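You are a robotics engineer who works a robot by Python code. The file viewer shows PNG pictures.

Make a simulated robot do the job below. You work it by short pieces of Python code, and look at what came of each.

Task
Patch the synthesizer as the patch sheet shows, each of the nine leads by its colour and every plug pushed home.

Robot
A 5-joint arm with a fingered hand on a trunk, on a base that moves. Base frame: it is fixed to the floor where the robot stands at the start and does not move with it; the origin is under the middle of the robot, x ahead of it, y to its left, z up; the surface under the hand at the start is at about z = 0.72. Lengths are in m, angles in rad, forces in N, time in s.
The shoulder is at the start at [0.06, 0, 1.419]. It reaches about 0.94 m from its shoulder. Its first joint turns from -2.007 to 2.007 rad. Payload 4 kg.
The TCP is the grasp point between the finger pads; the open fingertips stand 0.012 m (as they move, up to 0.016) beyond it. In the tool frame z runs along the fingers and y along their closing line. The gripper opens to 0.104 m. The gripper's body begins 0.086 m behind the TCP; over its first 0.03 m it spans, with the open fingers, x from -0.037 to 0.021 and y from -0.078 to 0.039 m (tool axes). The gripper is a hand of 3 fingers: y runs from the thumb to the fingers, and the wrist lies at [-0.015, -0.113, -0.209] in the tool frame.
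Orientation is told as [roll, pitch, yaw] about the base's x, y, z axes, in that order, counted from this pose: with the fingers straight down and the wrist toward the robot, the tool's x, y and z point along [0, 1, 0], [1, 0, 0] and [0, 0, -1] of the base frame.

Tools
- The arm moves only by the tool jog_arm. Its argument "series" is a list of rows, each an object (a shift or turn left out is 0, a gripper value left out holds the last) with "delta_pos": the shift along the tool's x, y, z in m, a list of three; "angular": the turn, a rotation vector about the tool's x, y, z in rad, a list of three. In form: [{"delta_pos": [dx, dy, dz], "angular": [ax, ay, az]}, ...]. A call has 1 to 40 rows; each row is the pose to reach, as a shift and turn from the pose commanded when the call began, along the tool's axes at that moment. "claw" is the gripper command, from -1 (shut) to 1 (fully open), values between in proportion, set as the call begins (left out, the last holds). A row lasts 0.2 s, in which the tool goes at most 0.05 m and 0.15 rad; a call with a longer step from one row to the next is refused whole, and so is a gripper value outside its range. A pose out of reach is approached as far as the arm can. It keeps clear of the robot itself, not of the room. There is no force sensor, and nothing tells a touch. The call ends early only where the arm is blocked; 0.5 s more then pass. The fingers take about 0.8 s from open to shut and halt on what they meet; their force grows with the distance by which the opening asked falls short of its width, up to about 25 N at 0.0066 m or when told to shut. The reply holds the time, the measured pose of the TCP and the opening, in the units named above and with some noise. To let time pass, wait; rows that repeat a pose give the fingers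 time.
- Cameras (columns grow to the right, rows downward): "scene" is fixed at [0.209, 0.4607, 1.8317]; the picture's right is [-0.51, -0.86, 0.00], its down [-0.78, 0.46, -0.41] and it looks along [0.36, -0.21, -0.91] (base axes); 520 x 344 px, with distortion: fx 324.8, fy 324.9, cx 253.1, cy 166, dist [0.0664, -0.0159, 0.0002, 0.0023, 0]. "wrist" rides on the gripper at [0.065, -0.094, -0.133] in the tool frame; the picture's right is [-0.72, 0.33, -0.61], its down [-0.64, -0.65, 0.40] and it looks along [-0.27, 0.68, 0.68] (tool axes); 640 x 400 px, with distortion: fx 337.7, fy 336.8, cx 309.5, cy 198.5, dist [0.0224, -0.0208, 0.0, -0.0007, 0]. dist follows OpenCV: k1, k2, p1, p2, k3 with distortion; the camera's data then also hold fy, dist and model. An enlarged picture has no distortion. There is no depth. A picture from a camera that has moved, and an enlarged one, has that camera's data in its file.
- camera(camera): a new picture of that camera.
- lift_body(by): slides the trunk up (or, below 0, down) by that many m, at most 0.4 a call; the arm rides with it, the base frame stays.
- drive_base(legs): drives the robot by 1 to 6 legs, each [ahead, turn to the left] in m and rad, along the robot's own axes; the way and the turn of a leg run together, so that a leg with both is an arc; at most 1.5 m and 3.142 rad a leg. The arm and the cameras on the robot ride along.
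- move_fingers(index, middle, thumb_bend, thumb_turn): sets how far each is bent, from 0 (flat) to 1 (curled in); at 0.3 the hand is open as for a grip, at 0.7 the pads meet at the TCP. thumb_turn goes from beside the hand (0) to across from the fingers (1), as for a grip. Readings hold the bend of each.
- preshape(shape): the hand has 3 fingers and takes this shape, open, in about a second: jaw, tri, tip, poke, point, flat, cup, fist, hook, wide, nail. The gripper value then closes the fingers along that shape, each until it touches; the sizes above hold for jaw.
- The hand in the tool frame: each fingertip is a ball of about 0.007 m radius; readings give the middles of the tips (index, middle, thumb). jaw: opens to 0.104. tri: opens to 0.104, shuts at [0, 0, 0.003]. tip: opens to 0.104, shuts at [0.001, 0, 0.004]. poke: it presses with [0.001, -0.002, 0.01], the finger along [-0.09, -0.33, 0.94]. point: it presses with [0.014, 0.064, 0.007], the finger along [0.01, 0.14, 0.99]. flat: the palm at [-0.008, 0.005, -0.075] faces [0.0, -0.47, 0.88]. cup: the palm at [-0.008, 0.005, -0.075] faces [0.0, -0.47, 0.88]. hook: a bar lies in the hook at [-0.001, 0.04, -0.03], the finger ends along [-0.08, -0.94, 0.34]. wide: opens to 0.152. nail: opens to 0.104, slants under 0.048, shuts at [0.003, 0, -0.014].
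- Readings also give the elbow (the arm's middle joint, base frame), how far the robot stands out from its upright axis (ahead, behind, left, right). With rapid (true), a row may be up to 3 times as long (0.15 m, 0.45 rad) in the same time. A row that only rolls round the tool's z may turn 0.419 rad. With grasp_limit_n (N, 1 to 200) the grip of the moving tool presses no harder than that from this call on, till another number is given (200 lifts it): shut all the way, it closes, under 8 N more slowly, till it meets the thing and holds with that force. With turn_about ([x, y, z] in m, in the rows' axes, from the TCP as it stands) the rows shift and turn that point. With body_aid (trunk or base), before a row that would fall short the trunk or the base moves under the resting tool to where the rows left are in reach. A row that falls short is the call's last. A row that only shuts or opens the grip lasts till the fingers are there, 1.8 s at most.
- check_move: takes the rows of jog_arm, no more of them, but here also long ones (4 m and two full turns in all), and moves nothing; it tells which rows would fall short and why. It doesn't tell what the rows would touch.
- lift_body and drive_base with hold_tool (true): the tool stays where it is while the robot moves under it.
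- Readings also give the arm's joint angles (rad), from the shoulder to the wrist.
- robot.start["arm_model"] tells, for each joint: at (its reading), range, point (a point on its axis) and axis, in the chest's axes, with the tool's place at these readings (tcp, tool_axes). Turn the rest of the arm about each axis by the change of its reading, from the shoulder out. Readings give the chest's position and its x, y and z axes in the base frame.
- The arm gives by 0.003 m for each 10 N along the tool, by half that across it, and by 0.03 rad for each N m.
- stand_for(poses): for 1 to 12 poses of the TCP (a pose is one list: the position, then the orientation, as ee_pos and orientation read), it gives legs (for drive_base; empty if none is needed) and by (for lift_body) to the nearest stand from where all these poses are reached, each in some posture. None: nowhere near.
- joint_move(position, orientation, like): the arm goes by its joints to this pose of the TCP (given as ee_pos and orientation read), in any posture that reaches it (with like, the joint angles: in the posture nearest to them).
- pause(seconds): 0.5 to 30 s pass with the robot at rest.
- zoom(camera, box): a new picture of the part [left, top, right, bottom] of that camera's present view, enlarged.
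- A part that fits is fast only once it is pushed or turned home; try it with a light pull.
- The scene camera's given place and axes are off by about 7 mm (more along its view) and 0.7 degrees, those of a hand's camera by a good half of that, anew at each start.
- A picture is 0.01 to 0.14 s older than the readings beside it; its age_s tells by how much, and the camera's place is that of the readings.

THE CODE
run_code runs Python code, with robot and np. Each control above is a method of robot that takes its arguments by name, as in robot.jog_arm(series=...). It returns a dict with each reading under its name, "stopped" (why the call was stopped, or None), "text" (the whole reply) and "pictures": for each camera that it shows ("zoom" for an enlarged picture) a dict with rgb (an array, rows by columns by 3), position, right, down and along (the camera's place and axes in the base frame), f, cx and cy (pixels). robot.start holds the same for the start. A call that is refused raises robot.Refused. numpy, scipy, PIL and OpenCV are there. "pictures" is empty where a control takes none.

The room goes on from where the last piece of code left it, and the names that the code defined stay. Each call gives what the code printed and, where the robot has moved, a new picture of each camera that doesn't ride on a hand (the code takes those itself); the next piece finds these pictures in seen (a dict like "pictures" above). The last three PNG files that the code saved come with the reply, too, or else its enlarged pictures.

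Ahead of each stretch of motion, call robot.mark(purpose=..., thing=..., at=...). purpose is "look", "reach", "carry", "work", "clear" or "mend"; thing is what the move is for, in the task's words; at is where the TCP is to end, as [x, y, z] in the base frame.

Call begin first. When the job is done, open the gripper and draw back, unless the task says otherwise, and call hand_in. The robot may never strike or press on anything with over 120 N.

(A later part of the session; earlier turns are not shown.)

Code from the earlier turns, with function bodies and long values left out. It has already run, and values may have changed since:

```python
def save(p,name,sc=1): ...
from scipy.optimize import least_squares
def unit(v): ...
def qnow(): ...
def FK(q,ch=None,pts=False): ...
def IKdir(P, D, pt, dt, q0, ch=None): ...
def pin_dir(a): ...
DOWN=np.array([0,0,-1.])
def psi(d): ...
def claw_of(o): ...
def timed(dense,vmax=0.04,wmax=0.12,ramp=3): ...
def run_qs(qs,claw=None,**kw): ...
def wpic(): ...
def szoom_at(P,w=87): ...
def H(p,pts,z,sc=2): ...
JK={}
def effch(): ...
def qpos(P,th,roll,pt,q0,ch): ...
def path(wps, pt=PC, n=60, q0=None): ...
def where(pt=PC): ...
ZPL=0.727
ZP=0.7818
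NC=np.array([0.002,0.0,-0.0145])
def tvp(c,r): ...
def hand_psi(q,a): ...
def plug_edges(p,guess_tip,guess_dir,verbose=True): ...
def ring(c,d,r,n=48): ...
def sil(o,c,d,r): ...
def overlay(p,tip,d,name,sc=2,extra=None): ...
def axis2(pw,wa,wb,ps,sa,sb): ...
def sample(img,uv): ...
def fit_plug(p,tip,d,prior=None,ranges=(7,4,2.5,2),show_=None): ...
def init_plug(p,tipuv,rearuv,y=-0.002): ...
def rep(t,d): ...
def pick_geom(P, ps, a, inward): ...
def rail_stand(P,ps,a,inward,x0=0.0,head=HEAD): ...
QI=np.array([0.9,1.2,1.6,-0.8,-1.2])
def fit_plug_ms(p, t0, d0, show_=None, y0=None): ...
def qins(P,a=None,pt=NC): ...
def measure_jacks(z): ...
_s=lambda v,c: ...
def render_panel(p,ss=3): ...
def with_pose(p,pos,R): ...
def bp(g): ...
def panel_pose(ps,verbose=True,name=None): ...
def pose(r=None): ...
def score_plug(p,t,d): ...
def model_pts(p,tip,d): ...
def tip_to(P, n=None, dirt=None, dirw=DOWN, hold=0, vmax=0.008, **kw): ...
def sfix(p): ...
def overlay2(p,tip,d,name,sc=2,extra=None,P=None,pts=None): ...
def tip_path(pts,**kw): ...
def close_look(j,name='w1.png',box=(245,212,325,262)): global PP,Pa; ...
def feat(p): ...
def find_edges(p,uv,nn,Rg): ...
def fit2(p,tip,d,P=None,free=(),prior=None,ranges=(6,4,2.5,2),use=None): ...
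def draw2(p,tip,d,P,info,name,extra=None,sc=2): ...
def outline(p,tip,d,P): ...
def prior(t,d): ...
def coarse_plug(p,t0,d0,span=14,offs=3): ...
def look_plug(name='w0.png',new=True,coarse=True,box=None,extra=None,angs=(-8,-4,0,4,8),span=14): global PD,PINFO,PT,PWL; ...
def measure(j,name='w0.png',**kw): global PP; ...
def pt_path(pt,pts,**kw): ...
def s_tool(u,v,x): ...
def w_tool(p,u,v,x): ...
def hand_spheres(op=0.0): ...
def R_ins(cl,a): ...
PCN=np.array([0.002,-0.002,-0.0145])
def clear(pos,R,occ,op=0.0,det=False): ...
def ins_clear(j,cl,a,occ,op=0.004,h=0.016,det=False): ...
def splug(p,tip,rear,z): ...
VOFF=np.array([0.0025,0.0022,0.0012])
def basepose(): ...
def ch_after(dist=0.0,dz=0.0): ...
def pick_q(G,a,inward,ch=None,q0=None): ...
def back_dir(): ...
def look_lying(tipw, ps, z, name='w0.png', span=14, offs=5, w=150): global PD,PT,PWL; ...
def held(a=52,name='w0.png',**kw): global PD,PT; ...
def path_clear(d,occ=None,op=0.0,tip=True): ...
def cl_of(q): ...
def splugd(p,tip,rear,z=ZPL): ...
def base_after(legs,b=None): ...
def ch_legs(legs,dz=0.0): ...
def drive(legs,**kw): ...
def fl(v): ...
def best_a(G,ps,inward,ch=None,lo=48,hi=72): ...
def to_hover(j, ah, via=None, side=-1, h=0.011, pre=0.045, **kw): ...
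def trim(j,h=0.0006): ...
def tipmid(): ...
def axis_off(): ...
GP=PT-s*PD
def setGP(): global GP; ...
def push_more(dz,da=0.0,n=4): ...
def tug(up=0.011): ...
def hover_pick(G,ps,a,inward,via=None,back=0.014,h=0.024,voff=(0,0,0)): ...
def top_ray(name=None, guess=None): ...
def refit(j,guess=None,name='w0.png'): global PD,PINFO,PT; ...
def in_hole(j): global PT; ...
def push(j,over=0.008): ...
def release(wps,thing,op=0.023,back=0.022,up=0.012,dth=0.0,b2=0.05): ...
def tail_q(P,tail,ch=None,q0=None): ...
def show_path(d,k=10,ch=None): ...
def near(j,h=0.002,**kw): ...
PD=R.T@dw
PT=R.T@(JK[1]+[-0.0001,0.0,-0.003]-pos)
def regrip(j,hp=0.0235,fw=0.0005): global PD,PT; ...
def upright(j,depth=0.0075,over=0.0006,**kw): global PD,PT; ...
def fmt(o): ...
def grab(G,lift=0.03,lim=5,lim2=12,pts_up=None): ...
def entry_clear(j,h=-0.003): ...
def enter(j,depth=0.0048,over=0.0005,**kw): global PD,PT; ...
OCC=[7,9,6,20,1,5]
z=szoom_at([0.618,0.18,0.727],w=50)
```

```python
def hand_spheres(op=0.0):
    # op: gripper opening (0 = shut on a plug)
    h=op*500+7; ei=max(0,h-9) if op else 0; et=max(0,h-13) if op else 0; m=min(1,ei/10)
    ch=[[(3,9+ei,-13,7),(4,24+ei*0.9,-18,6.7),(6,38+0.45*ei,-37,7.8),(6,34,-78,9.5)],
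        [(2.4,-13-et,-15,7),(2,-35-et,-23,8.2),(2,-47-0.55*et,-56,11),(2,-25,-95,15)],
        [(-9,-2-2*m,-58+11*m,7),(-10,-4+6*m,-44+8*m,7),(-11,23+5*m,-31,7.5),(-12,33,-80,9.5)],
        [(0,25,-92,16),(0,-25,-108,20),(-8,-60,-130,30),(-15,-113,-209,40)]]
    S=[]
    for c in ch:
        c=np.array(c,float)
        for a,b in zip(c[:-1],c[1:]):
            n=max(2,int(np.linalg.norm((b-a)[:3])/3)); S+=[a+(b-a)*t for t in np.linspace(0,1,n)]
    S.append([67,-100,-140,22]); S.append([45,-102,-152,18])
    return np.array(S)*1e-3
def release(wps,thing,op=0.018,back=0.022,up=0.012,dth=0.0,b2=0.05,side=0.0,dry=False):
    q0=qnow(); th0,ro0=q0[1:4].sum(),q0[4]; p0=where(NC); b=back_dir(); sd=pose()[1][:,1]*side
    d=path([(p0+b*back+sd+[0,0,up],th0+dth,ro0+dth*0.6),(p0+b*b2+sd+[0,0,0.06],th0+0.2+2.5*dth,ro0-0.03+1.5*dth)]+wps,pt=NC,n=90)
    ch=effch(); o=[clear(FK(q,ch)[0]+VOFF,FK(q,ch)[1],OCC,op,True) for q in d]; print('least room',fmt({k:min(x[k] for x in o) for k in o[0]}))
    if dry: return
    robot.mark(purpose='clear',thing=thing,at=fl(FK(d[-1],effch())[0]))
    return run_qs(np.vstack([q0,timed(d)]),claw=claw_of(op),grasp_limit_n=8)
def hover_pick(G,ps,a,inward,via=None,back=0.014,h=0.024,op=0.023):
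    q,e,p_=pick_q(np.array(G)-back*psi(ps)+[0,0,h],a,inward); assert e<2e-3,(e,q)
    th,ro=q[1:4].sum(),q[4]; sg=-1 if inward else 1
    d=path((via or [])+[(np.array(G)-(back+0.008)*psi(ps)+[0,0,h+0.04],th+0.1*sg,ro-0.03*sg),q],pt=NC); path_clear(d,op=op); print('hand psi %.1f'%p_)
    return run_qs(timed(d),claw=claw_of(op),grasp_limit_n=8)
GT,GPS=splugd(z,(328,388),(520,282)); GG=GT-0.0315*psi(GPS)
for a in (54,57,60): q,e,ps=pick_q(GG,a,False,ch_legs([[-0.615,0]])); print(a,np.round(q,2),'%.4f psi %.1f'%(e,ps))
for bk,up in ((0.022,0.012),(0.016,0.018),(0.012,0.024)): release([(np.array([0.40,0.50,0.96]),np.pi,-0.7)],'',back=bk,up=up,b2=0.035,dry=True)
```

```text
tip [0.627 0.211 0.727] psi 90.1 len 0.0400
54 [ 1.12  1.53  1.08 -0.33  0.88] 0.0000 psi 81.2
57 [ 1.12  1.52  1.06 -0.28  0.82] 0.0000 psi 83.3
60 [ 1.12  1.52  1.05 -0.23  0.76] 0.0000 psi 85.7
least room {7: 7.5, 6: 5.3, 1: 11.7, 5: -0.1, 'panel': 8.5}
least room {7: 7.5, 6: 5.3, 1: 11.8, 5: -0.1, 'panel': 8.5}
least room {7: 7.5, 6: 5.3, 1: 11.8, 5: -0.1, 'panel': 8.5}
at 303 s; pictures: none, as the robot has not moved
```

```python
release([(np.array([0.41,0.52,0.97]),np.pi,-0.65)],'red plug in jack 5',back=0.016,up=0.018,b2=0.035)
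robot.mark(purpose='reach',thing='green lead, left plug',at=fl(GG))
drive([[-0.37,0.0]])
b=basepose(); drive([[(-0.262-b[1])/np.sin(b[2]),0.0]],hold_tool=True)
for a in (56,58,60): q,e,ps=pick_q(GG,a,False); print(a,np.round(q,2),'%.4f psi %.1f'%(e,ps))
```

```text
least room {7: 7.5, 6: 5.3, 1: 11.8, 5: -0.1, 'panel': 8.5}
t 306.8 stopped None pos [0.4041, 0.5094, 0.9601] ori [-0.008, 0.64, 0.894] open 0.0178 q [ 1.388  0.593  1.85   0.688 -0.651] tips [0.0027, 0.0167, -0.0139] [0.0023, -0.0173, -0.0143] base [-0.0254, 0.3507, 1.632] cz 1.1838
t 309.2 stopped None pos [0.4276, 0.1411, 0.9588] ori [-0.005, 0.642, 0.888] open 0.0178 q [ 1.386  0.597  1.845  0.695 -0.653] tips [0.0027, 0.0167, -0.0139] [0.0023, -0.0173, -0.0143] base [0.0023, -0.0164, 1.625] cz 1.1828
t 314.7 stopped None pos [0.4282, 0.1366, 0.9595] ori [0.0, 0.641, 0.889] open 0.0178 q [ 0.955  0.827  1.41   0.901 -0.22 ] tips [0.0027, 0.0167, -0.0139] [0.0023, -0.0173, -0.0143] base [0.0115, -0.2637, 1.626] cz 1.1828
56 [ 1.11  1.53  1.04 -0.28  0.84] 0.0000 psi 82.8
58 [ 1.11  1.53  1.03 -0.25  0.8 ] 0.0000 psi 84.3
60 [ 1.11  1.53  1.02 -0.21  0.76] 0.0000 psi 85.9
at 315 s; pictures: scene
```

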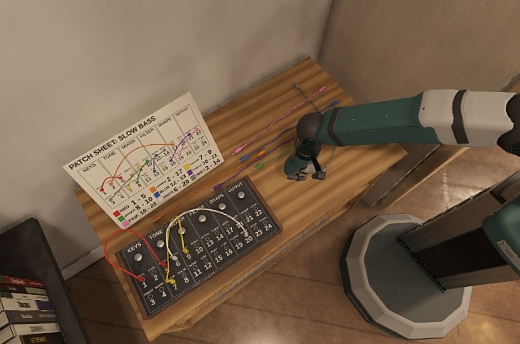

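```python
hover_pick(GG,GPS,58,False,op=0.021)
T2,P2,c,dd=look_lying(GT,GPS,ZPL); print(GT,T2)
w=wpic(); save(w,'w1.png',2)
```

```text
least clearance (np.float64(0.0757), 'panel', 59) lowest tip -0.0317
hand psi 83.3
t 318.7 stopped None pos [0.6292, 0.1678, 0.738] ori [0.554, -0.003, -0.117] open 0.0196 q [ 1.131  1.442  1.147 -0.272  0.798] tips [0.0023, 0.018, -0.013] [0.0013, -0.0174, -0.0151] base [0.0115, -0.2636, 1.626] cz 1.1828
tip [ 0.0309 -0.0071  0.0314] a 59.0 yaw -7.5 tau -9.0 rb 5.92 [48, 19, 20, 0, 5, 6, 0, 0] alts [(77, -9.3, 0.3), (77, -9.1, 0.3), (77, -9.2, 0.4), (77, -9.3, 0.4), (77, -9.2, 0.4)]
free fit: centre [0.6276 0.1841 0.7273] psi 90.8 pitch 0.7 | on plane [0.6277 0.1842 0.727 ] psi 90.4
[0.62700341 0.21099626 0.727     ] [0.62753069 0.21117593 0.727     ]
at 319 s; pictures: scene, w0.png, w1.png
```

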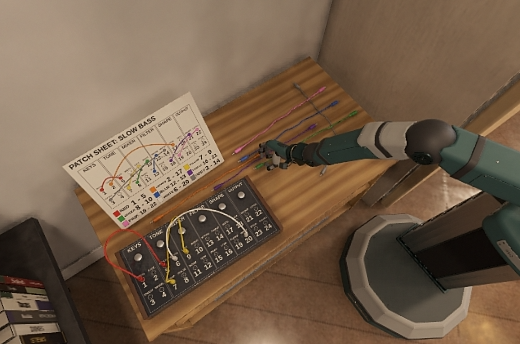

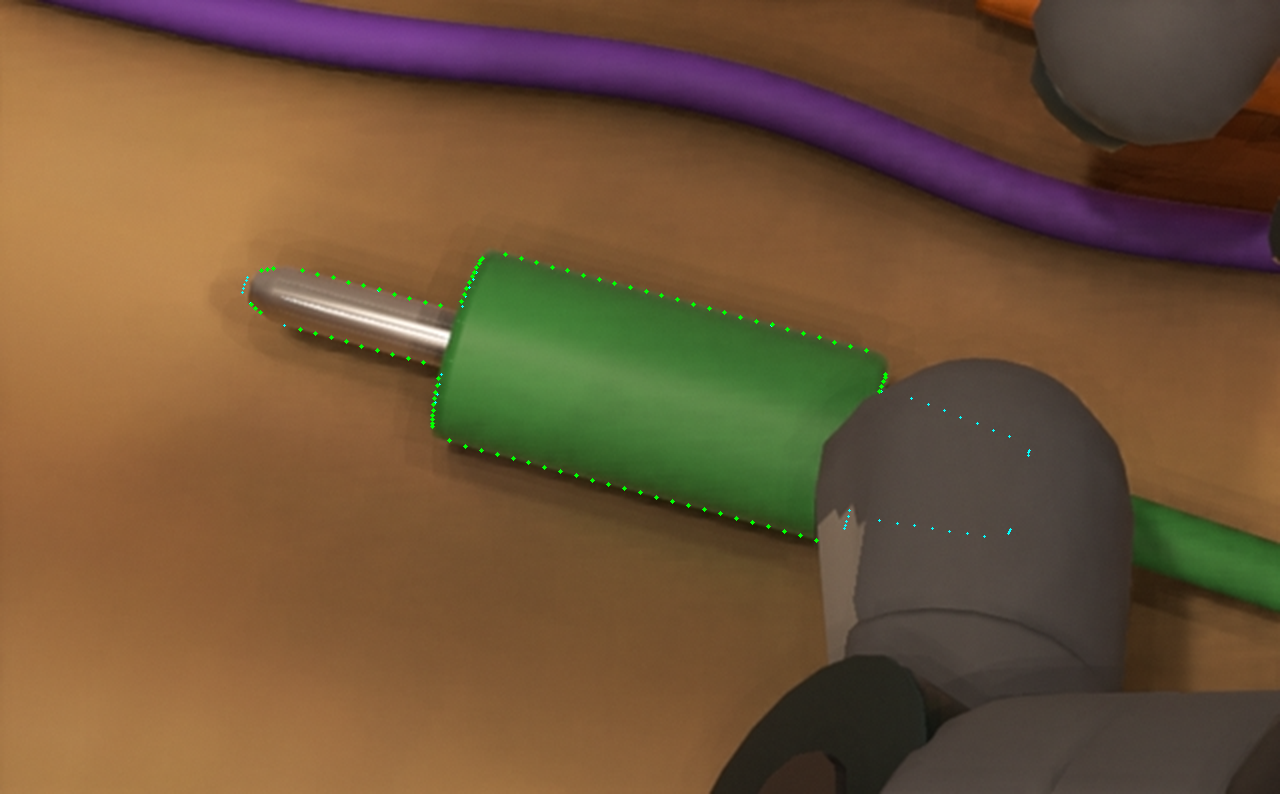

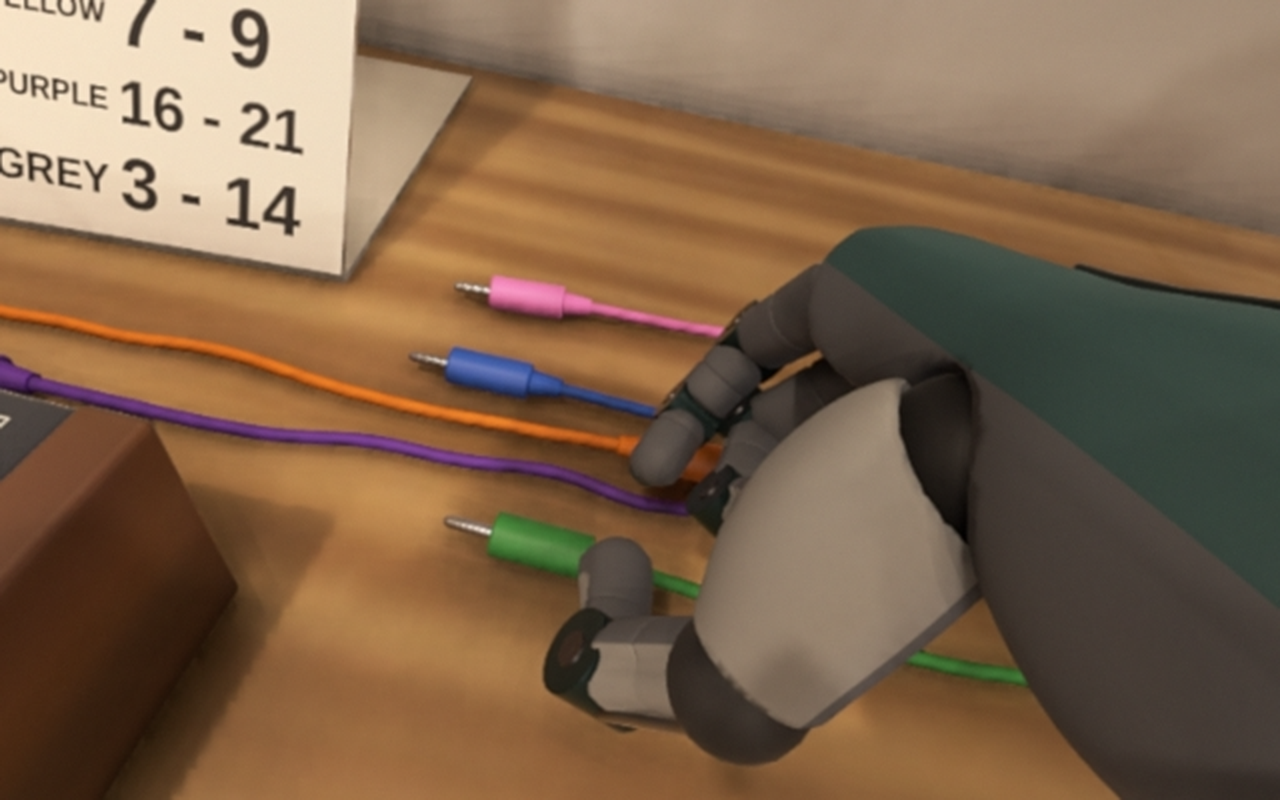

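```python
G=T2-0.0322*psi(P2)+[-0.001,0,0]; G[2]=0.7268
grab(G,lift=0.025)
held(a=60); print(axis_off())
```

```text
t 319.7 stopped None pos [0.6256, 0.1866, 0.7155] ori [0.556, -0.002, -0.094] open 0.0197 q [ 1.107  1.524  1.038 -0.248  0.801] tips [0.0023, 0.018, -0.013] [0.0013, -0.0174, -0.0151] base [0.0115, -0.2636, 1.626] cz 1.1829
down at [0.625  0.1807 0.7289]
t 321.4 stopped None pos [0.6247, 0.1862, 0.7154] ori [0.556, -0.002, -0.094] open 0.0071 q [ 1.108  1.524  1.04  -0.25   0.801] tips [0.0024, 0.0092, -0.0142] [0.0027, -0.0128, -0.0154] base [0.0115, -0.2636, 1.626] cz 1.1829
t 322.6 stopped None pos [0.6246, 0.1855, 0.738] ori [0.556, 0.0, -0.094] open 0.0048 q [ 1.108  1.454  1.114 -0.253  0.801] tips [0.0038, 0.0078, -0.0123] [0.0027, -0.0128, -0.0154] base [0.0115, -0.2636, 1.626] cz 1.1828
tip [ 0.0287 -0.0044  0.0019] a 60.5 yaw -4.0 tau -4.6 rb 5.80 [21, 20, 20, 0, 7, 6, 14, 3] alts [(62, -4.5, -0.1), (62, -4.4, -0.0), (62, -4.4, 0.0), (62, -4.5, 0.0), (52, 0.3, -3.2)]
pinch to tip 31.4 mm, axis off the pinch [-0.6 -0.2  1. ]
(np.float64(0.02997561144973381), array([-0.00059648,  0.00015828,  0.001077  ]))
at 323 s; pictures: scene, w0.png
```

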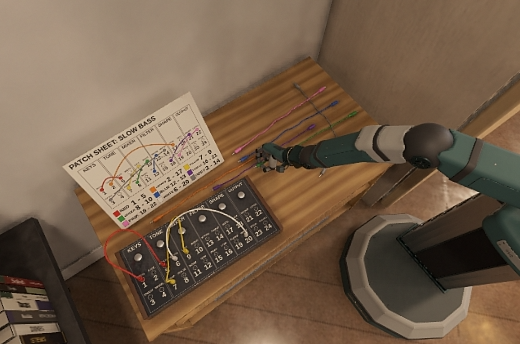

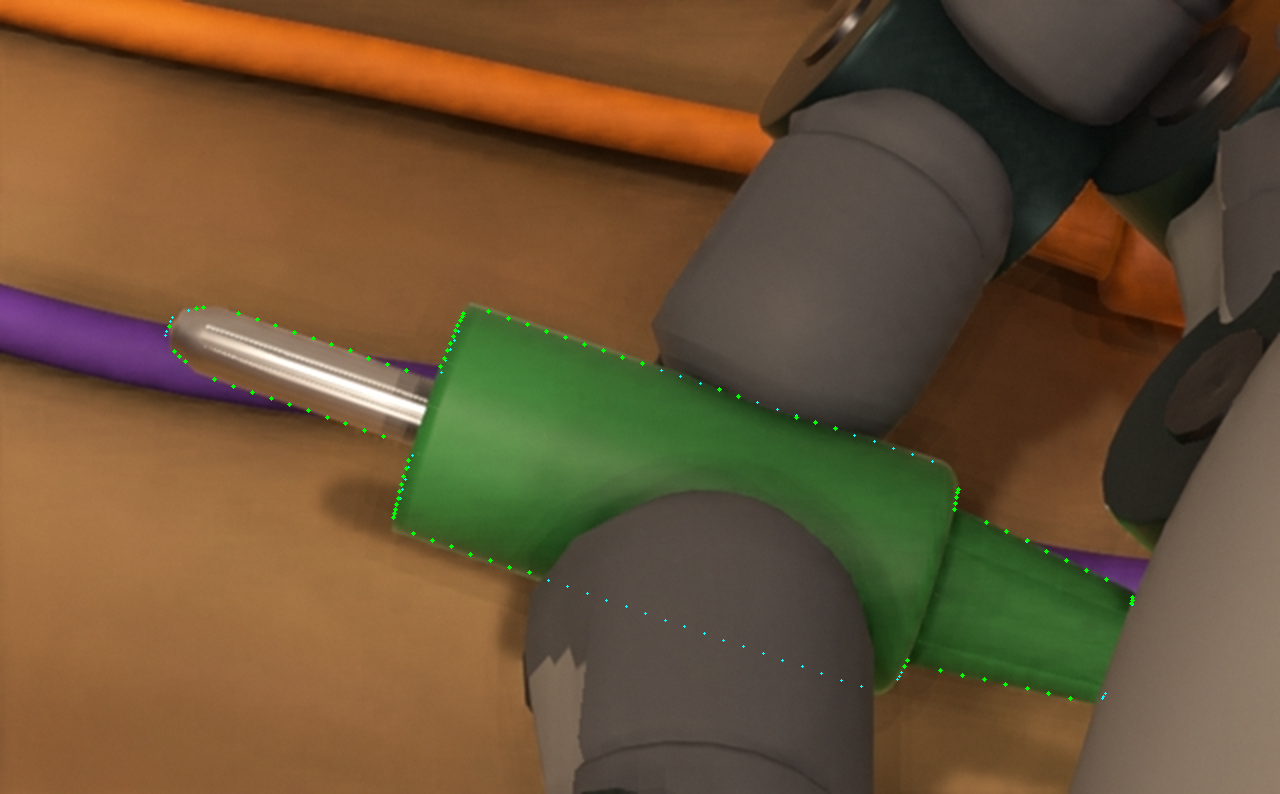

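```python
robot.mark(purpose='carry',thing='green plug to jack 8',at=fl(JK[8]+[0.014,0.005,0.03]))
p0=where(NC); q0=qnow()
d1=path([(p0+[-0.015,-0.005,0.07],q0[1:4].sum()+0.08,q0[4]-0.1),(np.array([0.50,0.10,0.99]),2.6,0.1)],pt=NC); show_path(d1,15)
ch=ch_legs([[0.14,0]])
for a in (52,58):
    q,e=IKdir(JK[8]+[0,0,0.013],DOWN,PCN,pin_dir(a),QI,ch); p,R=FK(q,ch); print('ins',a,np.round(q,2),'%.4f cl %.1f'%(e,np.degrees(np.arctan2(R[1,1],R[0,1]))),fmt(clear(p,R,OCC,0.018,True)),fmt(clear(p,R,OCC,0,True)))
q=d1[-1]
for P,th,ro in [([0.43,0.25,1.18],2.65,-0.2),([0.34,0.31,1.22],2.65,-0.6),([0.33,0.375,1.22],2.65,-0.85),([0.36,0.39,1.215],2.65,-0.95),([0.35,0.55,1.14],2.45,-1.05),([0.34,0.63,1.05],2.25,-1.1)]:
    q,e=qpos(np.array(P),th,ro,NC,q,ch); print(np.round(q,2),'%.4f'%e,np.round(-FK(q,ch)[1]@pin_dir(78),2))
```

```text
[0.624 0.18  0.751] tail [-0.02 -1.   -0.04] [ 1.11  1.45  1.11 -0.25  0.8 ] th 2.31
[0.607 0.174 0.827] tail [ 0.06 -1.    0.07] [ 1.1   1.21  1.32 -0.13  0.69] th 2.40
[0.581 0.159 0.89 ] tail [ 0.18 -0.96  0.19] [ 1.1   1.    1.49 -0.01  0.53] th 2.48
[0.544 0.133 0.947] tail [ 0.33 -0.89  0.32] [1.1  0.8  1.66 0.09 0.33] th 2.54
[0.5  0.1  0.99] tail [ 0.49 -0.76  0.44] [1.1  0.61 1.82 0.17 0.1 ] th 2.60
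ins 52 [ 0.6   1.46  1.02 -0.4  -1.13] 0.0000 cl 105.1 {7: 0.1, 'panel': 4.3} {7: 2.7, 'panel': 4.3}
ins 58 [ 0.6   1.47  1.05 -0.51 -1.21] 0.0000 cl 107.4 {7: 1.3, 'panel': 4.4} {7: 3.7, 'panel': 4.4}
[ 1.01  0.23  1.77  0.65 -0.2 ] 0.0000 [ 0.7  -0.65  0.3 ]
[ 0.79  0.13  1.78  0.74 -0.6 ] 0.0000 [ 0.88 -0.12  0.45]
[ 0.68  0.25  1.62  0.78 -0.85] 0.0000 [0.82 0.2  0.53]
[ 0.7   0.34  1.51  0.79 -0.95] 0.0000 [0.79 0.27 0.56]
[ 0.55  0.68  1.26  0.51 -1.05] 0.0000 [0.62 0.34 0.71]
[ 0.49  0.92  1.18  0.15 -1.1 ] 0.0000 [0.49 0.27 0.83]
at 323 s; pictures: none, as the robot has not moved
```

```python
for dist in (0.0,0.04,0.08):
    ch=ch_legs([[dist,0]]); print(dist)
    for a,h in ((58,0.013),(58,0.045),(58,0.1)):
        q,e=IKdir(JK[8]+[0.008*(h>0.02),0,h],DOWN,PCN,pin_dir(a),QI,ch); p,R=FK(q,ch); print('  ins',a,np.round(q,2),'%.4f cl %.1f'%(e,np.degrees(np.arctan2(R[1,1],R[0,1]))),fmt(clear(p,R,OCC,0.018,True)),fmt(clear(p,R,OCC,0,True)))
    for P,th,ro in [([0.36,0.39,1.215],2.55,-0.85),([0.35,0.55,1.14],2.3,-0.95),([0.34,0.63,1.05],2.1,-1.05)]:
        q,e=qpos(np.array(P),th,ro,NC,q,ch); print('  ',np.round(q,2),'%.4f'%e,np.round(-FK(q,ch)[1]@pin_dir(78),2))
```

```text
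0.0
  ins 58 [ 0.51  1.84  0.21 -0.09 -1.21] 0.1951 cl 112.6 {} {}
  ins 58 [ 0.51  1.8   0.21 -0.05 -1.21] 0.1641 cl 112.1 {} {}
  ins 58 [ 0.51  1.73  0.21  0.03 -1.21] 0.0987 cl 112.1 {} {}
   [ 0.57  1.18  0.03  1.34 -0.85] 0.0469 [0.77 0.23 0.59]
   [ 0.46  1.37  0.03  0.9  -0.95] 0.0014 [0.61 0.23 0.76]
   [ 0.41  1.46  0.21  0.43 -1.05] 0.0203 [0.47 0.16 0.87]
0.04
  ins 58 [ 0.53  1.85  0.21 -0.07 -1.21] 0.0660 cl 111.2 {7: 17.2, 'panel': 10.8} {'panel': 10.7}
  ins 58 [ 0.54  1.81  0.21 -0.03 -1.21] 0.0347 cl 110.7 {7: 11.6} {7: 14.9}
  ins 58 [ 0.54  1.58  0.51 -0.08 -1.21] 0.0000 cl 110.7 {} {}
   [ 0.61  0.53  1.25  0.77 -0.85] 0.0000 [0.78 0.21 0.59]
   [ 0.49  0.92  0.89  0.49 -0.95] 0.0000 [0.62 0.22 0.76]
   [ 0.43  1.25  0.62  0.23 -1.05] 0.0000 [0.47 0.15 0.87]
0.08
  ins 58 [ 0.55  1.66  0.62 -0.27 -1.21] 0.0000 cl 109.7 {7: 2.4, 'panel': 4.4} {7: 4.7, 'panel': 4.4}
  ins 58 [ 0.56  1.56  0.73 -0.28 -1.21] 0.0000 cl 109.2 {7: 3.8} {7: 6.5}
  ins 58 [ 0.56  1.4   0.9  -0.28 -1.21] 0.0000 cl 109.2 {} {}
   [ 0.64  0.43  1.41  0.71 -0.85] 0.0000 [0.78 0.18 0.59]
   [ 0.51  0.78  1.14  0.38 -0.95] 0.0000 [0.62 0.2  0.76]
   [ 0.45  1.06  0.98  0.06 -1.05] 0.0000 [0.47 0.14 0.87]
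at 323 s; pictures: none, as the robot has not moved
```

```python
p0=where(NC); q0=qnow()
d=path([(p0+[-0.025,-0.005,0.06],q0[1:4].sum()+0.15,q0[4]-0.03),(np.array([0.52,0.2,0.86]),2.85,0.65),(np.array([0.44,0.255,0.885]),np.pi,0.45)],pt=NC); show_path(d,15); path_clear(d)
legs=[[0.57,-0.02]]; pe,Re=FK(d[-1],effch()); print(base_after(legs),IKdir(pe,Re[:,0],np.zeros(3),np.array([1.,0,0]),d[-1],ch_legs(legs)))
run_qs(timed(d),grasp_limit_n=12)
drive(legs,hold_tool=True)
held(a=62,span=16); print(axis_off())
```

```text
[0.624 0.18  0.751] tail [-0.02 -1.   -0.04] [ 1.11  1.45  1.11 -0.25  0.8 ] th 2.31
[0.595 0.175 0.816] tail [ 0.02 -1.    0.07] [ 1.09  1.22  1.3  -0.03  0.77] th 2.49
[0.543 0.19  0.85 ] tail [ 0.17 -0.96  0.21] [1.03 1.12 1.29 0.34 0.69] th 2.75
[0.49  0.217 0.872] tail [ 0.38 -0.87  0.31] [0.95 1.12 1.17 0.69 0.59] th 2.97
[0.44  0.255 0.885] tail [ 0.61 -0.71  0.35] [0.85 1.2  0.95 0.99 0.45] th 3.14
least clearance (np.float64(0.0627), 'panel', 0) lowest tip -0.0099
[-0.01425689  0.30580825  1.606     ] (array([ 1.83940282,  0.82733485,  1.7354664 ,  0.57874904, -0.56025704]), np.float64(2.5618396293225487e-13))
t 325.4 stopped None pos [0.4353, 0.2509, 0.8747] ori [0.001, 0.644, 0.323] open 0.0047 q [0.85  1.203 0.939 0.998 0.45 ] tips [0.0038, 0.0078, -0.0123] [0.0029, -0.0122, -0.0152] base [0.0115, -0.2636, 1.626] cz 1.1828
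t 337.6 stopped None pos [0.4322, 0.264, 0.8741] ori [-0.001, 0.646, 0.332] open 0.0047 q [ 1.836  0.824  1.737  0.581 -0.557] tips [0.0038, 0.0078, -0.0123] [0.0006, -0.012, -0.0147] base [-0.0124, 0.3102, 1.606] cz 1.1829
tip [ 0.0283 -0.0044  0.0011] a 63.4 yaw -5.1 tau -1.3 rb 5.88 [19, 20, 20, 0, 8, 6, 14, 0] alts [(60, -1.4, -0.0), (60, -1.2, 0.0), (60, -1.3, 0.0), (60, -1.2, -0.0), (60, -1.2, -0.0)]
pinch to tip 30.6 mm, axis off the pinch [-1.   0.3  2. ]
(np.float64(0.030006206903373), array([-0.00058844,  0.00038087,  0.00124918]))
at 338 s; pictures: scene, w0.png
```

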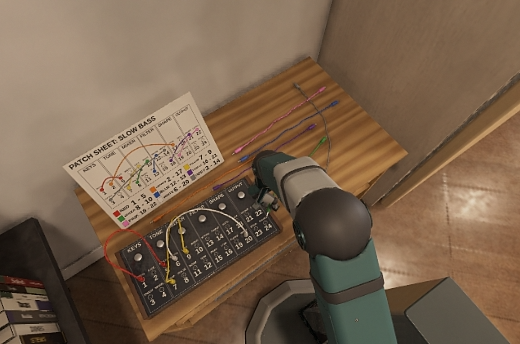

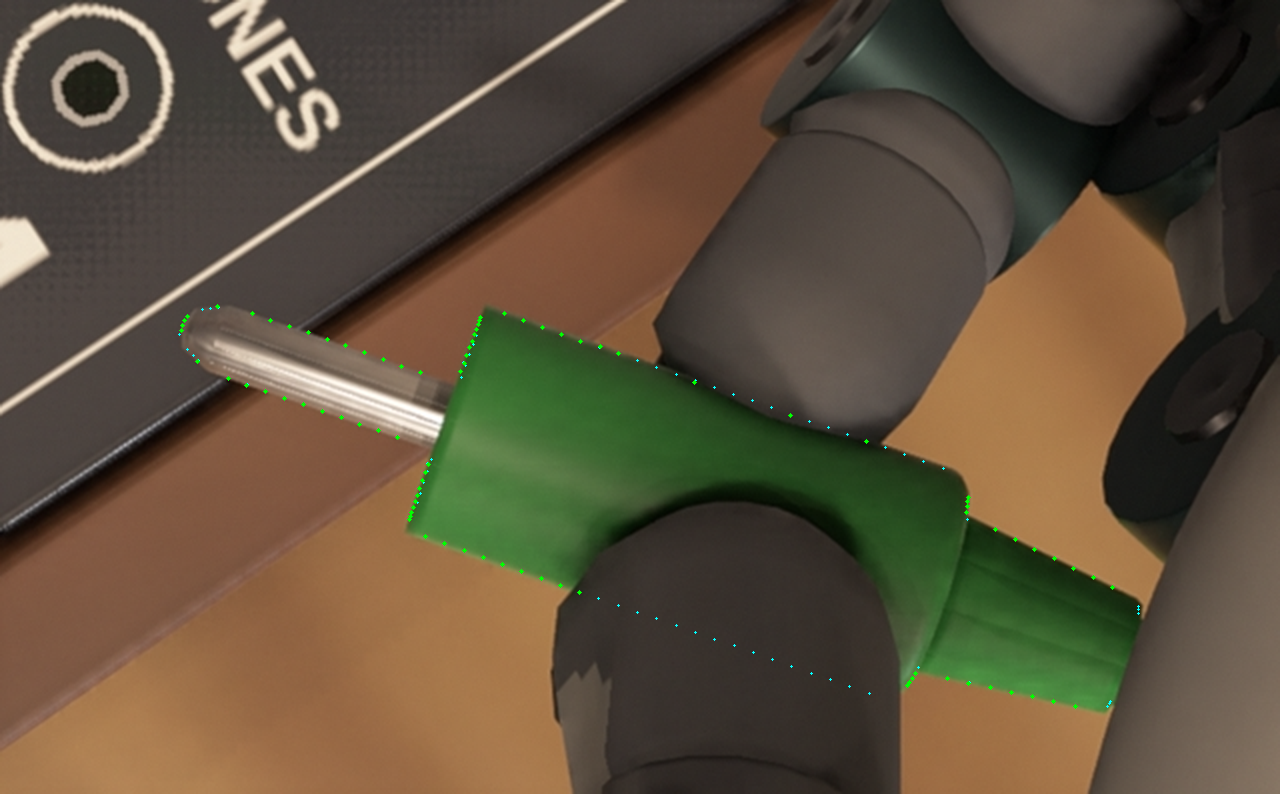

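```python
def apex_q(A,ang,q0,th=np.pi,a=72,off=0.058,ch=None):
    # joints for a hanging lead whose top bend is at A, the held plug's tail heading ang
    ch=ch or effch(); P=np.array(A,float)-off*psi(ang)
    def f(ro):
        q,e=qpos(P,th,ro[0],NC,q0,ch); t=-FK(q,ch)[1]@pin_dir(a); return [(np.degrees(np.arctan2(t[1],t[0]))-ang+180)%360-180]
    ro=least_squares(f,[q0[4]],diff_step=1e-3).x[0]; q,e=qpos(P,th,ro,NC,q0,ch); assert e<1e-3,(A,q,e); return q
q=qnow(); wps=[]
for Aw,ang,th in [([0.48,0.215,1.10],-50,np.pi),([0.45,0.22,1.205],-45,np.pi),([0.39,0.29,1.235],-15,3.1),([0.383,0.365,1.235],18,3.05),([0.412,0.405,1.225],40,3.0)]:
    q=apex_q(Aw,ang,q,th); wps.append(q); print(np.round(q,2))
d=path(wps,pt=NC); qs=timed(d,vmax=0.03,wmax=0.14,ramp=6); print(len(qs))
run_qs(qs,grasp_limit_n=14)
w=wpic(); save(w,'w1.png',2)
```

```text
[ 1.84  0.45  1.66  1.04 -0.74]
[ 1.85  0.26  1.62  1.26 -0.83]
[ 1.75 -0.05  1.9   1.25 -1.25]
[ 1.6  -0.15  2.    1.19 -1.68]
[ 1.54 -0.08  1.98  1.11 -1.98]
27
t 343.5 stopped None pos [0.3736, 0.3599, 1.2158] ori [-0.168, 0.695, 1.942] open 0.0043 q [ 1.543 -0.084  1.974  1.112 -1.979] tips [0.0065, 0.0082, -0.013] [0.0025, -0.0121, -0.015] base [-0.0124, 0.3101, 1.606] cz 1.1819
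at 344 s; pictures: scene, w1.png
```

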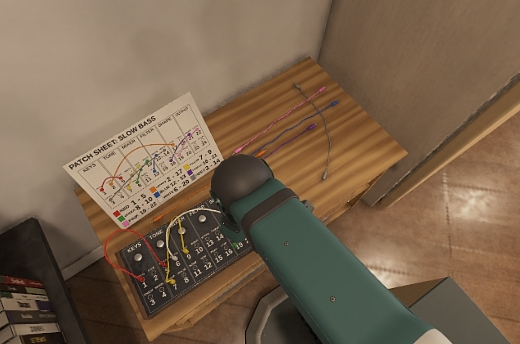

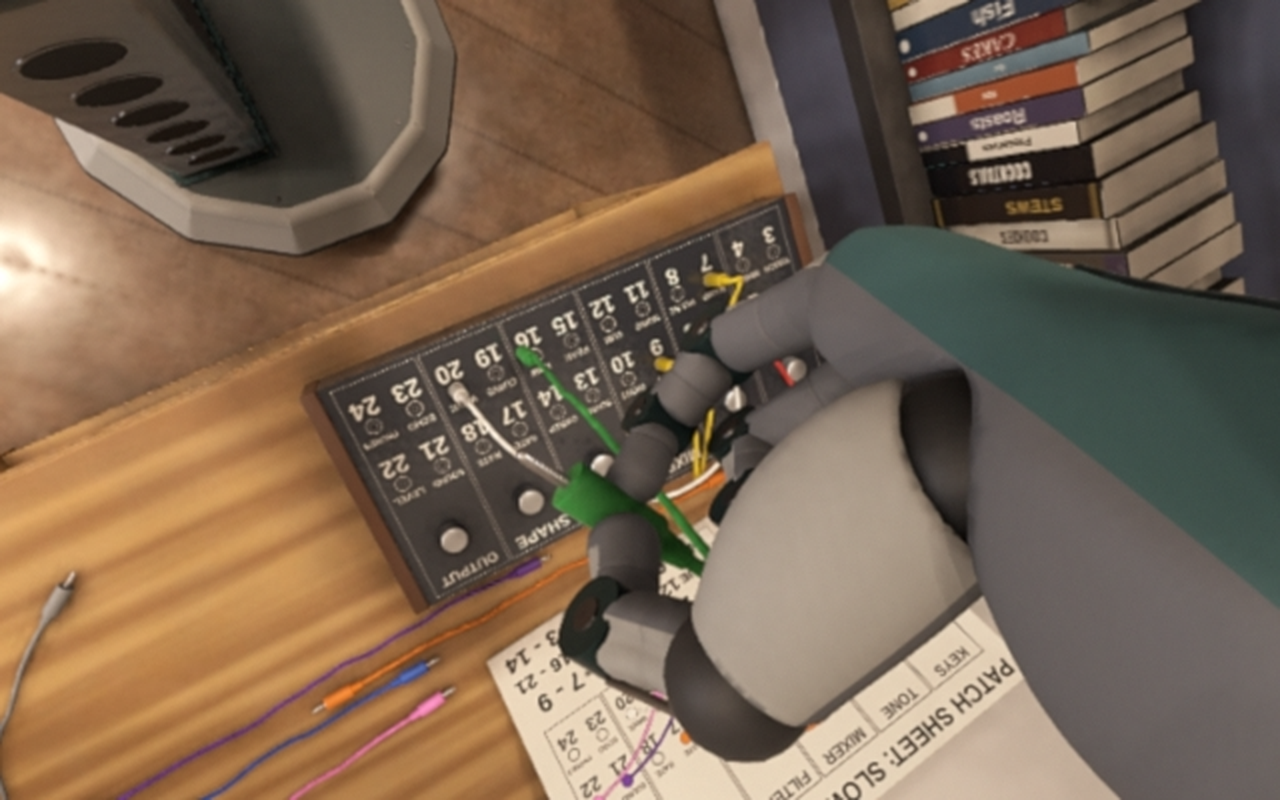

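```python
q=qnow(); wps=[]
for Aw,ang,th in [([0.412,0.392,1.18],40,3.0),([0.43,0.425,1.135],45,3.03),([0.465,0.49,1.06],45,3.1),([0.475,0.56,1.0],45,np.pi)]:
    q=apex_q(Aw,ang,q,th,a=68); wps.append(q)
d=path(wps,pt=NC); show_path(d,20)
run_qs(timed(d,vmax=0.025,ramp=3))
w=wpic(); save(w,'w1.png',2)
legs=[[0.27,0.0]]; pe,Re=pose(); print(base_after(legs),IKdir(pe,Re[:,0],np.zeros(3),np.array([1.,0,0]),qnow(),ch_legs(legs)))
```

```text
[0.366 0.367 1.227] tail [0.59 0.71 0.4 ] [ 1.54 -0.08  1.97  1.11 -1.98] th 3.00
[0.389 0.384 1.136] tail [0.56 0.73 0.38] [ 1.51  0.09  2.05  0.89 -1.99] th 3.03
[0.423 0.446 1.062] tail [0.58 0.75 0.34] [ 1.37  0.35  1.93  0.82 -1.87] th 3.10
[0.434 0.519 1.   ] tail [0.58 0.75 0.3 ] [ 1.23  0.56  1.81  0.77 -1.74] th 3.14
t 351.5 stopped None pos [0.4405, 0.5121, 0.9865] ori [-0.006, 0.645, 2.119] open 0.0048 q [ 1.236  0.56   1.812  0.766 -1.747] tips [0.0021, 0.0083, -0.0129] [0.0018, -0.0122, -0.0153] base [-0.0124, 0.3101, 1.606] cz 1.1819
[-0.02190303  0.57993271  1.606     ] (array([ 1.80686578,  0.52418685,  1.87367332,  0.7388842 , -2.3178612 ]), np.float64(7.216449660063518e-15))
at 352 s; pictures: scene, w1.png
```

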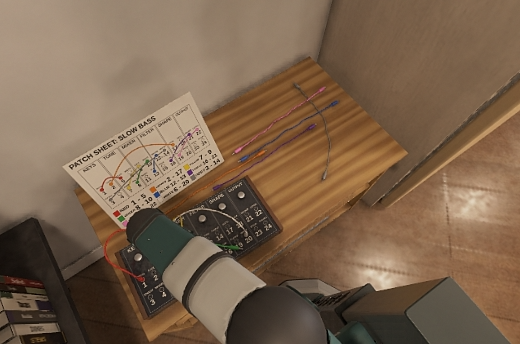

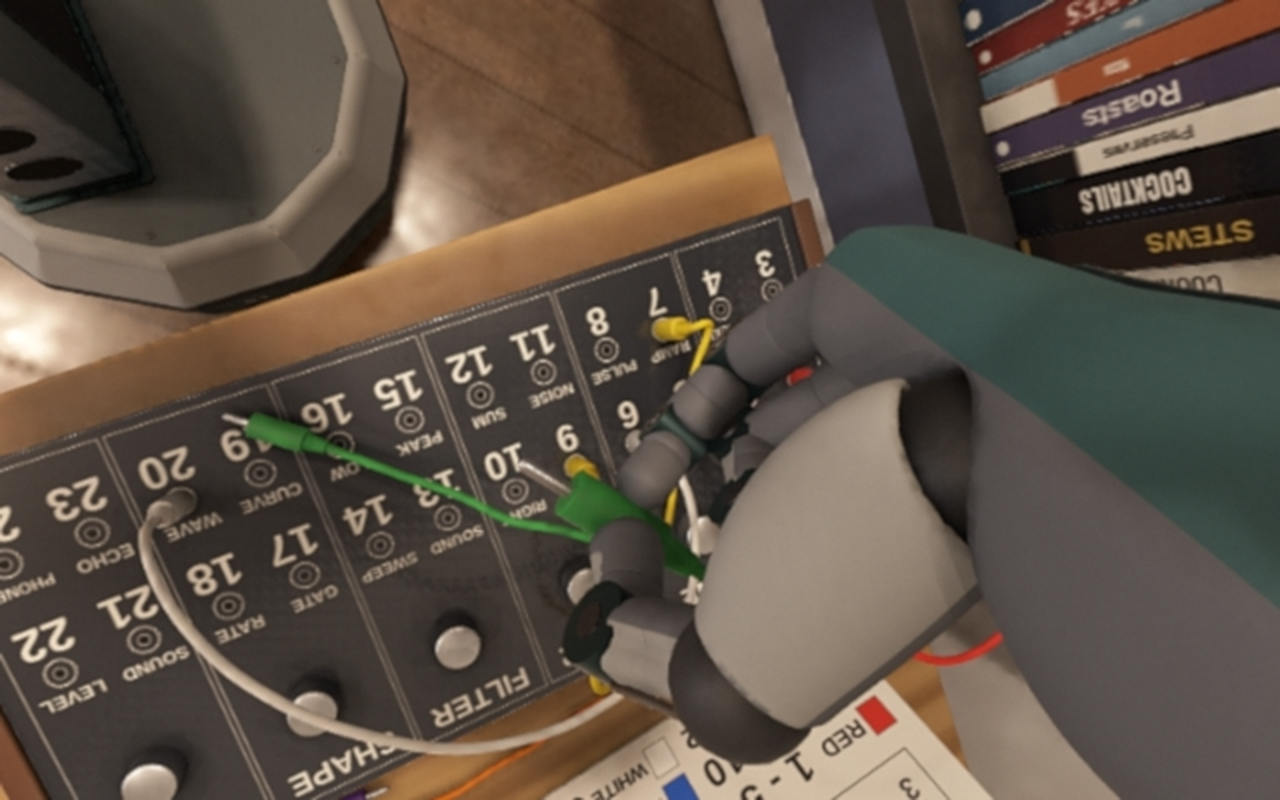

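```python
print(np.round(H(w,[(716,5),(752,130)],0.0),3))
for dist in (0.26,0.29,0.32):
    ch=ch_legs([[dist,0]]); print(dist,np.round(base_after([[dist,0]]),3))
    for a in (50,56,60):
        q,e=IKdir(JK[8]+[0,0,0.013],DOWN,PCN,pin_dir(a),QI,ch); p,R=FK(q,ch); print('  ins',a,np.round(q,2),'%.4f cl %.1f'%(e,np.degrees(np.arctan2(R[1,1],R[0,1]))),fmt(clear(p,R,OCC,0.018,True)),fmt(clear(p,R,OCC,0,True)))
```

```text
[[-0.046  1.175  0.   ]
 [ 0.177  1.185  0.   ]]
0.26 [-0.022  0.57   1.606]
  ins 50 [ 1.68  1.16  2.25 -1.3  -1.11] 0.0000 cl 41.4 {7: 4.8, 'panel': 4.3} {7: 3.0, 'panel': 4.3}
  ins 56 [ 1.68  1.21  2.24 -1.42 -1.19] 0.0000 cl 43.9 {7: 0.5, 'panel': 4.3} {7: -0.4, 'panel': 4.3}
  ins 60 [ 1.68  1.25  2.23 -1.5  -1.24] 0.0000 cl 45.4 {7: -2.0, 'panel': 4.4} {7: -2.9, 'panel': 4.4}
0.29 [-0.023  0.6    1.606]
  ins 50 [ 1.75  1.15  2.24 -1.29 -1.11] 0.0000 cl 37.6 {7: 6.6, 5: 19.3, 'panel': 4.3} {7: 4.9, 'panel': 4.3}
  ins 56 [ 1.75  1.21  2.23 -1.41 -1.19] 0.0000 cl 40.1 {7: 2.3, 'panel': 4.3} {7: 1.1, 'panel': 4.3}
  ins 60 [ 1.74  1.25  2.22 -1.49 -1.24] 0.0000 cl 41.5 {7: -0.4, 'panel': 4.4} {7: -1.6, 'panel': 4.4}
0.32 [-0.024  0.63   1.606]
  ins 50 [ 1.81  1.15  2.22 -1.26 -1.11] 0.0000 cl 33.9 {7: 8.3, 5: 16.7, 'panel': 4.3} {7: 6.8, 5: 19.2, 'panel': 4.3}
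  ins 56 [ 1.81  1.2   2.21 -1.39 -1.19] 0.0000 cl 36.4 {7: 4.1, 5: 19.0, 'panel': 4.3} {7: 2.8, 'panel': 4.3}
  ins 60 [ 1.81  1.24  2.2  -1.47 -1.24] 0.0000 cl 37.8 {7: 1.5, 'panel': 4.4} {7: 0.1, 'panel': 4.4}
at 352 s; pictures: none, as the robot has not moved
```

```python
drive([[0.28,0.0]],hold_tool=True)
e=to_hover(8,55,via=[(np.array([0.43,0.545,0.93]),2.5,-1.55)],pre=0.045); print(axis_off()); entry_clear(8)
s1=szoom_at([0.45,0.53,0.82],w=120); save(s1,'s1.png',2)
```

```text
t 357.7 stopped None pos [0.4423, 0.5111, 0.9865] ori [-0.004, 0.65, 2.116] open 0.0044 q [ 1.827  0.536  1.855  0.747 -2.339] tips [0.0038, 0.0079, -0.0128] [0.0006, -0.0122, -0.0155] base [-0.0273, 0.5933, 1.605] cz 1.1832
least clearance (np.float64(0.0143), 7, 59) lowest tip 0.0110
cl 40.1
t 361.3 stopped None pos [0.4278, 0.569, 0.8166] ori [-0.959, -0.003, 0.701] open 0.0045 q [ 1.731  1.108  2.292 -1.353 -1.171] tips [0.0047, 0.0079, -0.0138] [0.0006, -0.0139, -0.0152] base [-0.0273, 0.5932, 1.605] cz 1.1833
panel: n 189 in 189 med 0.09 dx [ 3.1 -0.9  2.2 -0.8  1.6 -4.2] sd [0.04 0.02 0.01 0.19 0.35 0.4 ]
tip [ 0.031  -0.0049 -0.0042] a 77.4 yaw -3.6 tau 9.5 rb 5.89 [25, 16, 13, 8, 3, 6, 12, 6] alts [(57, 9.5, -0.0), (57, 9.5, -0.0), (45, -6.5, 7.4), (45, -6.5, 7.5), (40, -3.6, 9.8)]
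tip - jack [-3.2   0.03 12.5 ] axis [-0.293  0.252 -0.922] tilt 22.7
(np.float64(0.030022447809028203), array([-8.43293667e-04, -3.76238040e-05,  3.75505952e-03]))
at entry {7: 9.7, 5: 18.6, 'panel': 18.0}
seated {7: 1.7, 'panel': 6.4}
at 362 s; pictures: scene, w0.png, s1.png
```

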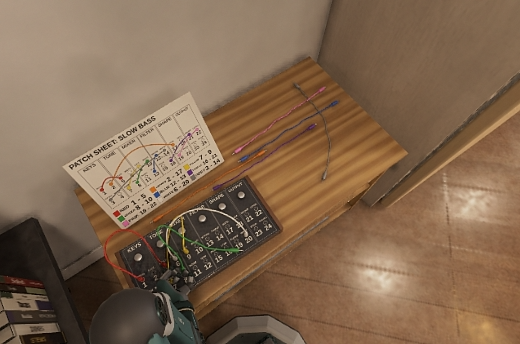

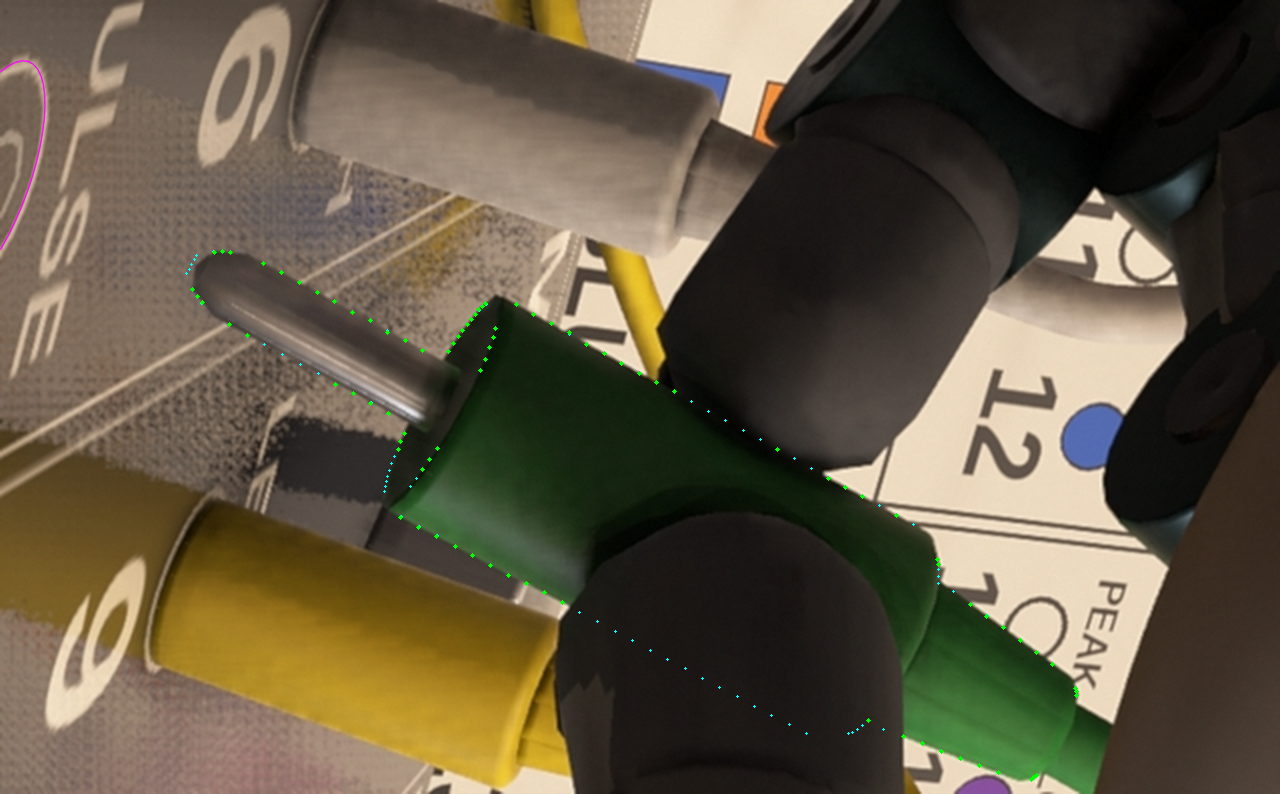

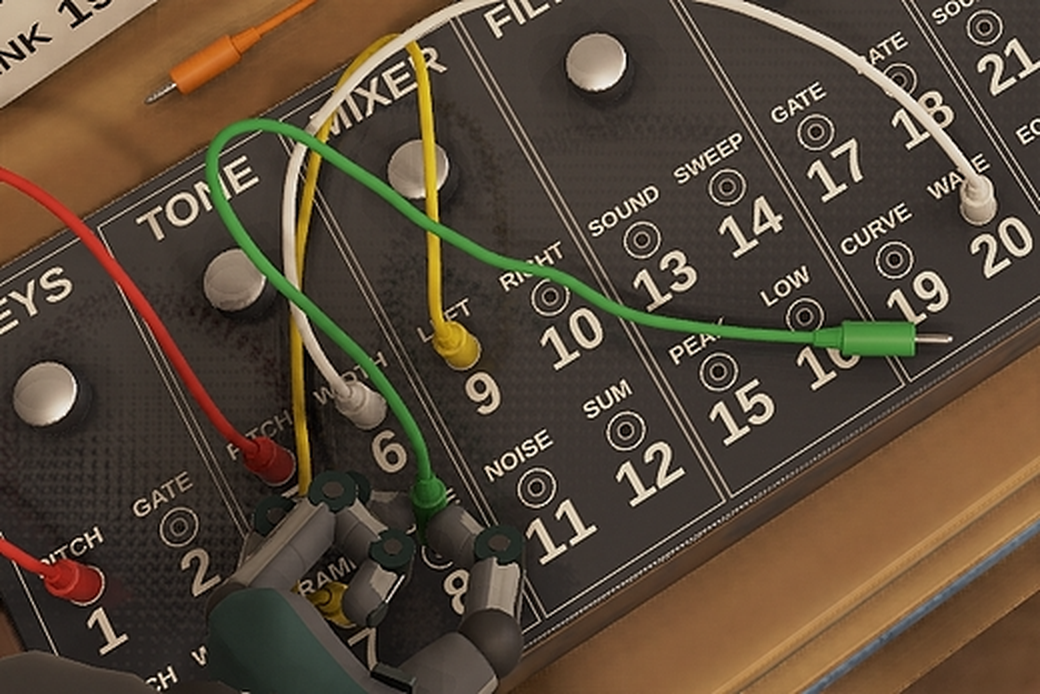

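```python
e=near(8,0.002,grasp_limit_n=10)
```

```text
t 363.5 stopped None pos [0.4301, 0.5712, 0.8063] ori [-0.959, -0.004, 0.703] open 0.0034 q [ 1.728  1.141  2.262 -1.358 -1.169] tips [0.0047, 0.0079, -0.0138] [0.0005, -0.0118, -0.0158] base [-0.0273, 0.5932, 1.605] cz 1.1833
panel: n 122 in 121 med 0.10 dx [ 1.4  0.6  0.9 -2.4  2.9 -2.3] sd [0.05 0.02 0.02 0.29 0.47 0.67]
tip [ 0.029  -0.0024  0.0027] a 67.4 yaw -0.1 tau -1.1 rb 5.93 [23, 20, 18, 0, 1, 7, 13, 6] alts [(59, 0.5, -1.0), (58, 0.0, -0.0), (58, 0.0, -0.0), (58, 0.0, -0.0), (56, 2.6, -2.4)]
tip - jack [ 5.68 -3.52  0.06] axis [-0.139  0.165 -0.976] tilt 12.5
(np.float64(0.031075747725689044), array([-0.00231067, -0.00041702,  0.00554927]))
at 364 s; pictures: scene, w0.png
```

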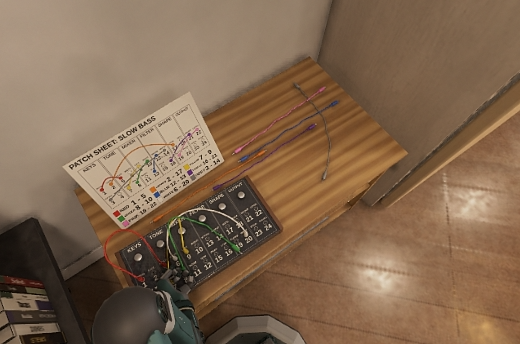

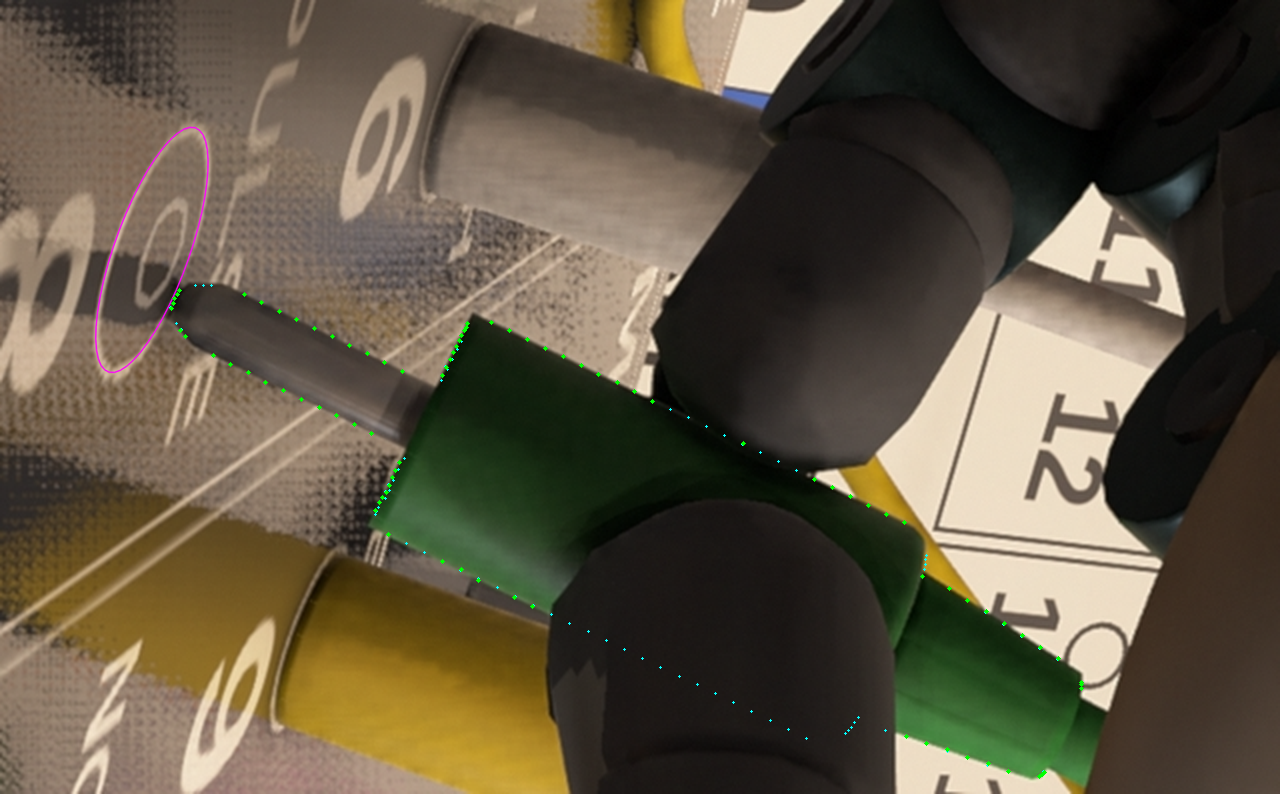

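```python
p0=where(PT); P=JK[8]+[0,0,0.0018]
tip_path([p0+[-0.0003,0.0002,0.002],p0+(P-p0)*0.6+[0,0,0.0012],P])
e=measure(8,angs=(-8,-4,0,4,8),span=12); print(axis_off())
s1=szoom_at([0.45,0.51,0.82],w=120); save(s1,'s1.png',2)
```

```text
t 364.6 stopped None pos [0.4217, 0.5722, 0.8081] ori [-0.957, -0.004, 0.708] open 0.0038 q [ 1.724  1.14   2.285 -1.377 -1.168] tips [0.0047, 0.0079, -0.0138] [0.0015, -0.0123, -0.0157] base [-0.0273, 0.5932, 1.605] cz 1.1832
panel: n 120 in 120 med 0.08 dx [ 2.3  0.7  1.6 -3.4  1.8 -1.7] sd [0.05 0.02 0.02 0.28 0.5  0.67]
tip [ 0.0292 -0.0021  0.0027] a 67.4 yaw 0.7 tau -1.6 rb 5.94 [25, 19, 19, 0, 1, 6, 8, 6] alts [(55, -1.6, 0.1), (54, -1.5, 0.0), (54, -1.5, 0.0), (54, -1.6, 0.0), (54, -1.5, 0.1)]
tip - jack [-1.83 -0.68  1.24] axis [-0.131  0.175 -0.976] tilt 12.6
(np.float64(0.030788577906285662), array([-0.00231729, -0.00025673,  0.00557861]))
at 365 s; pictures: scene, w0.png, s1.png
```

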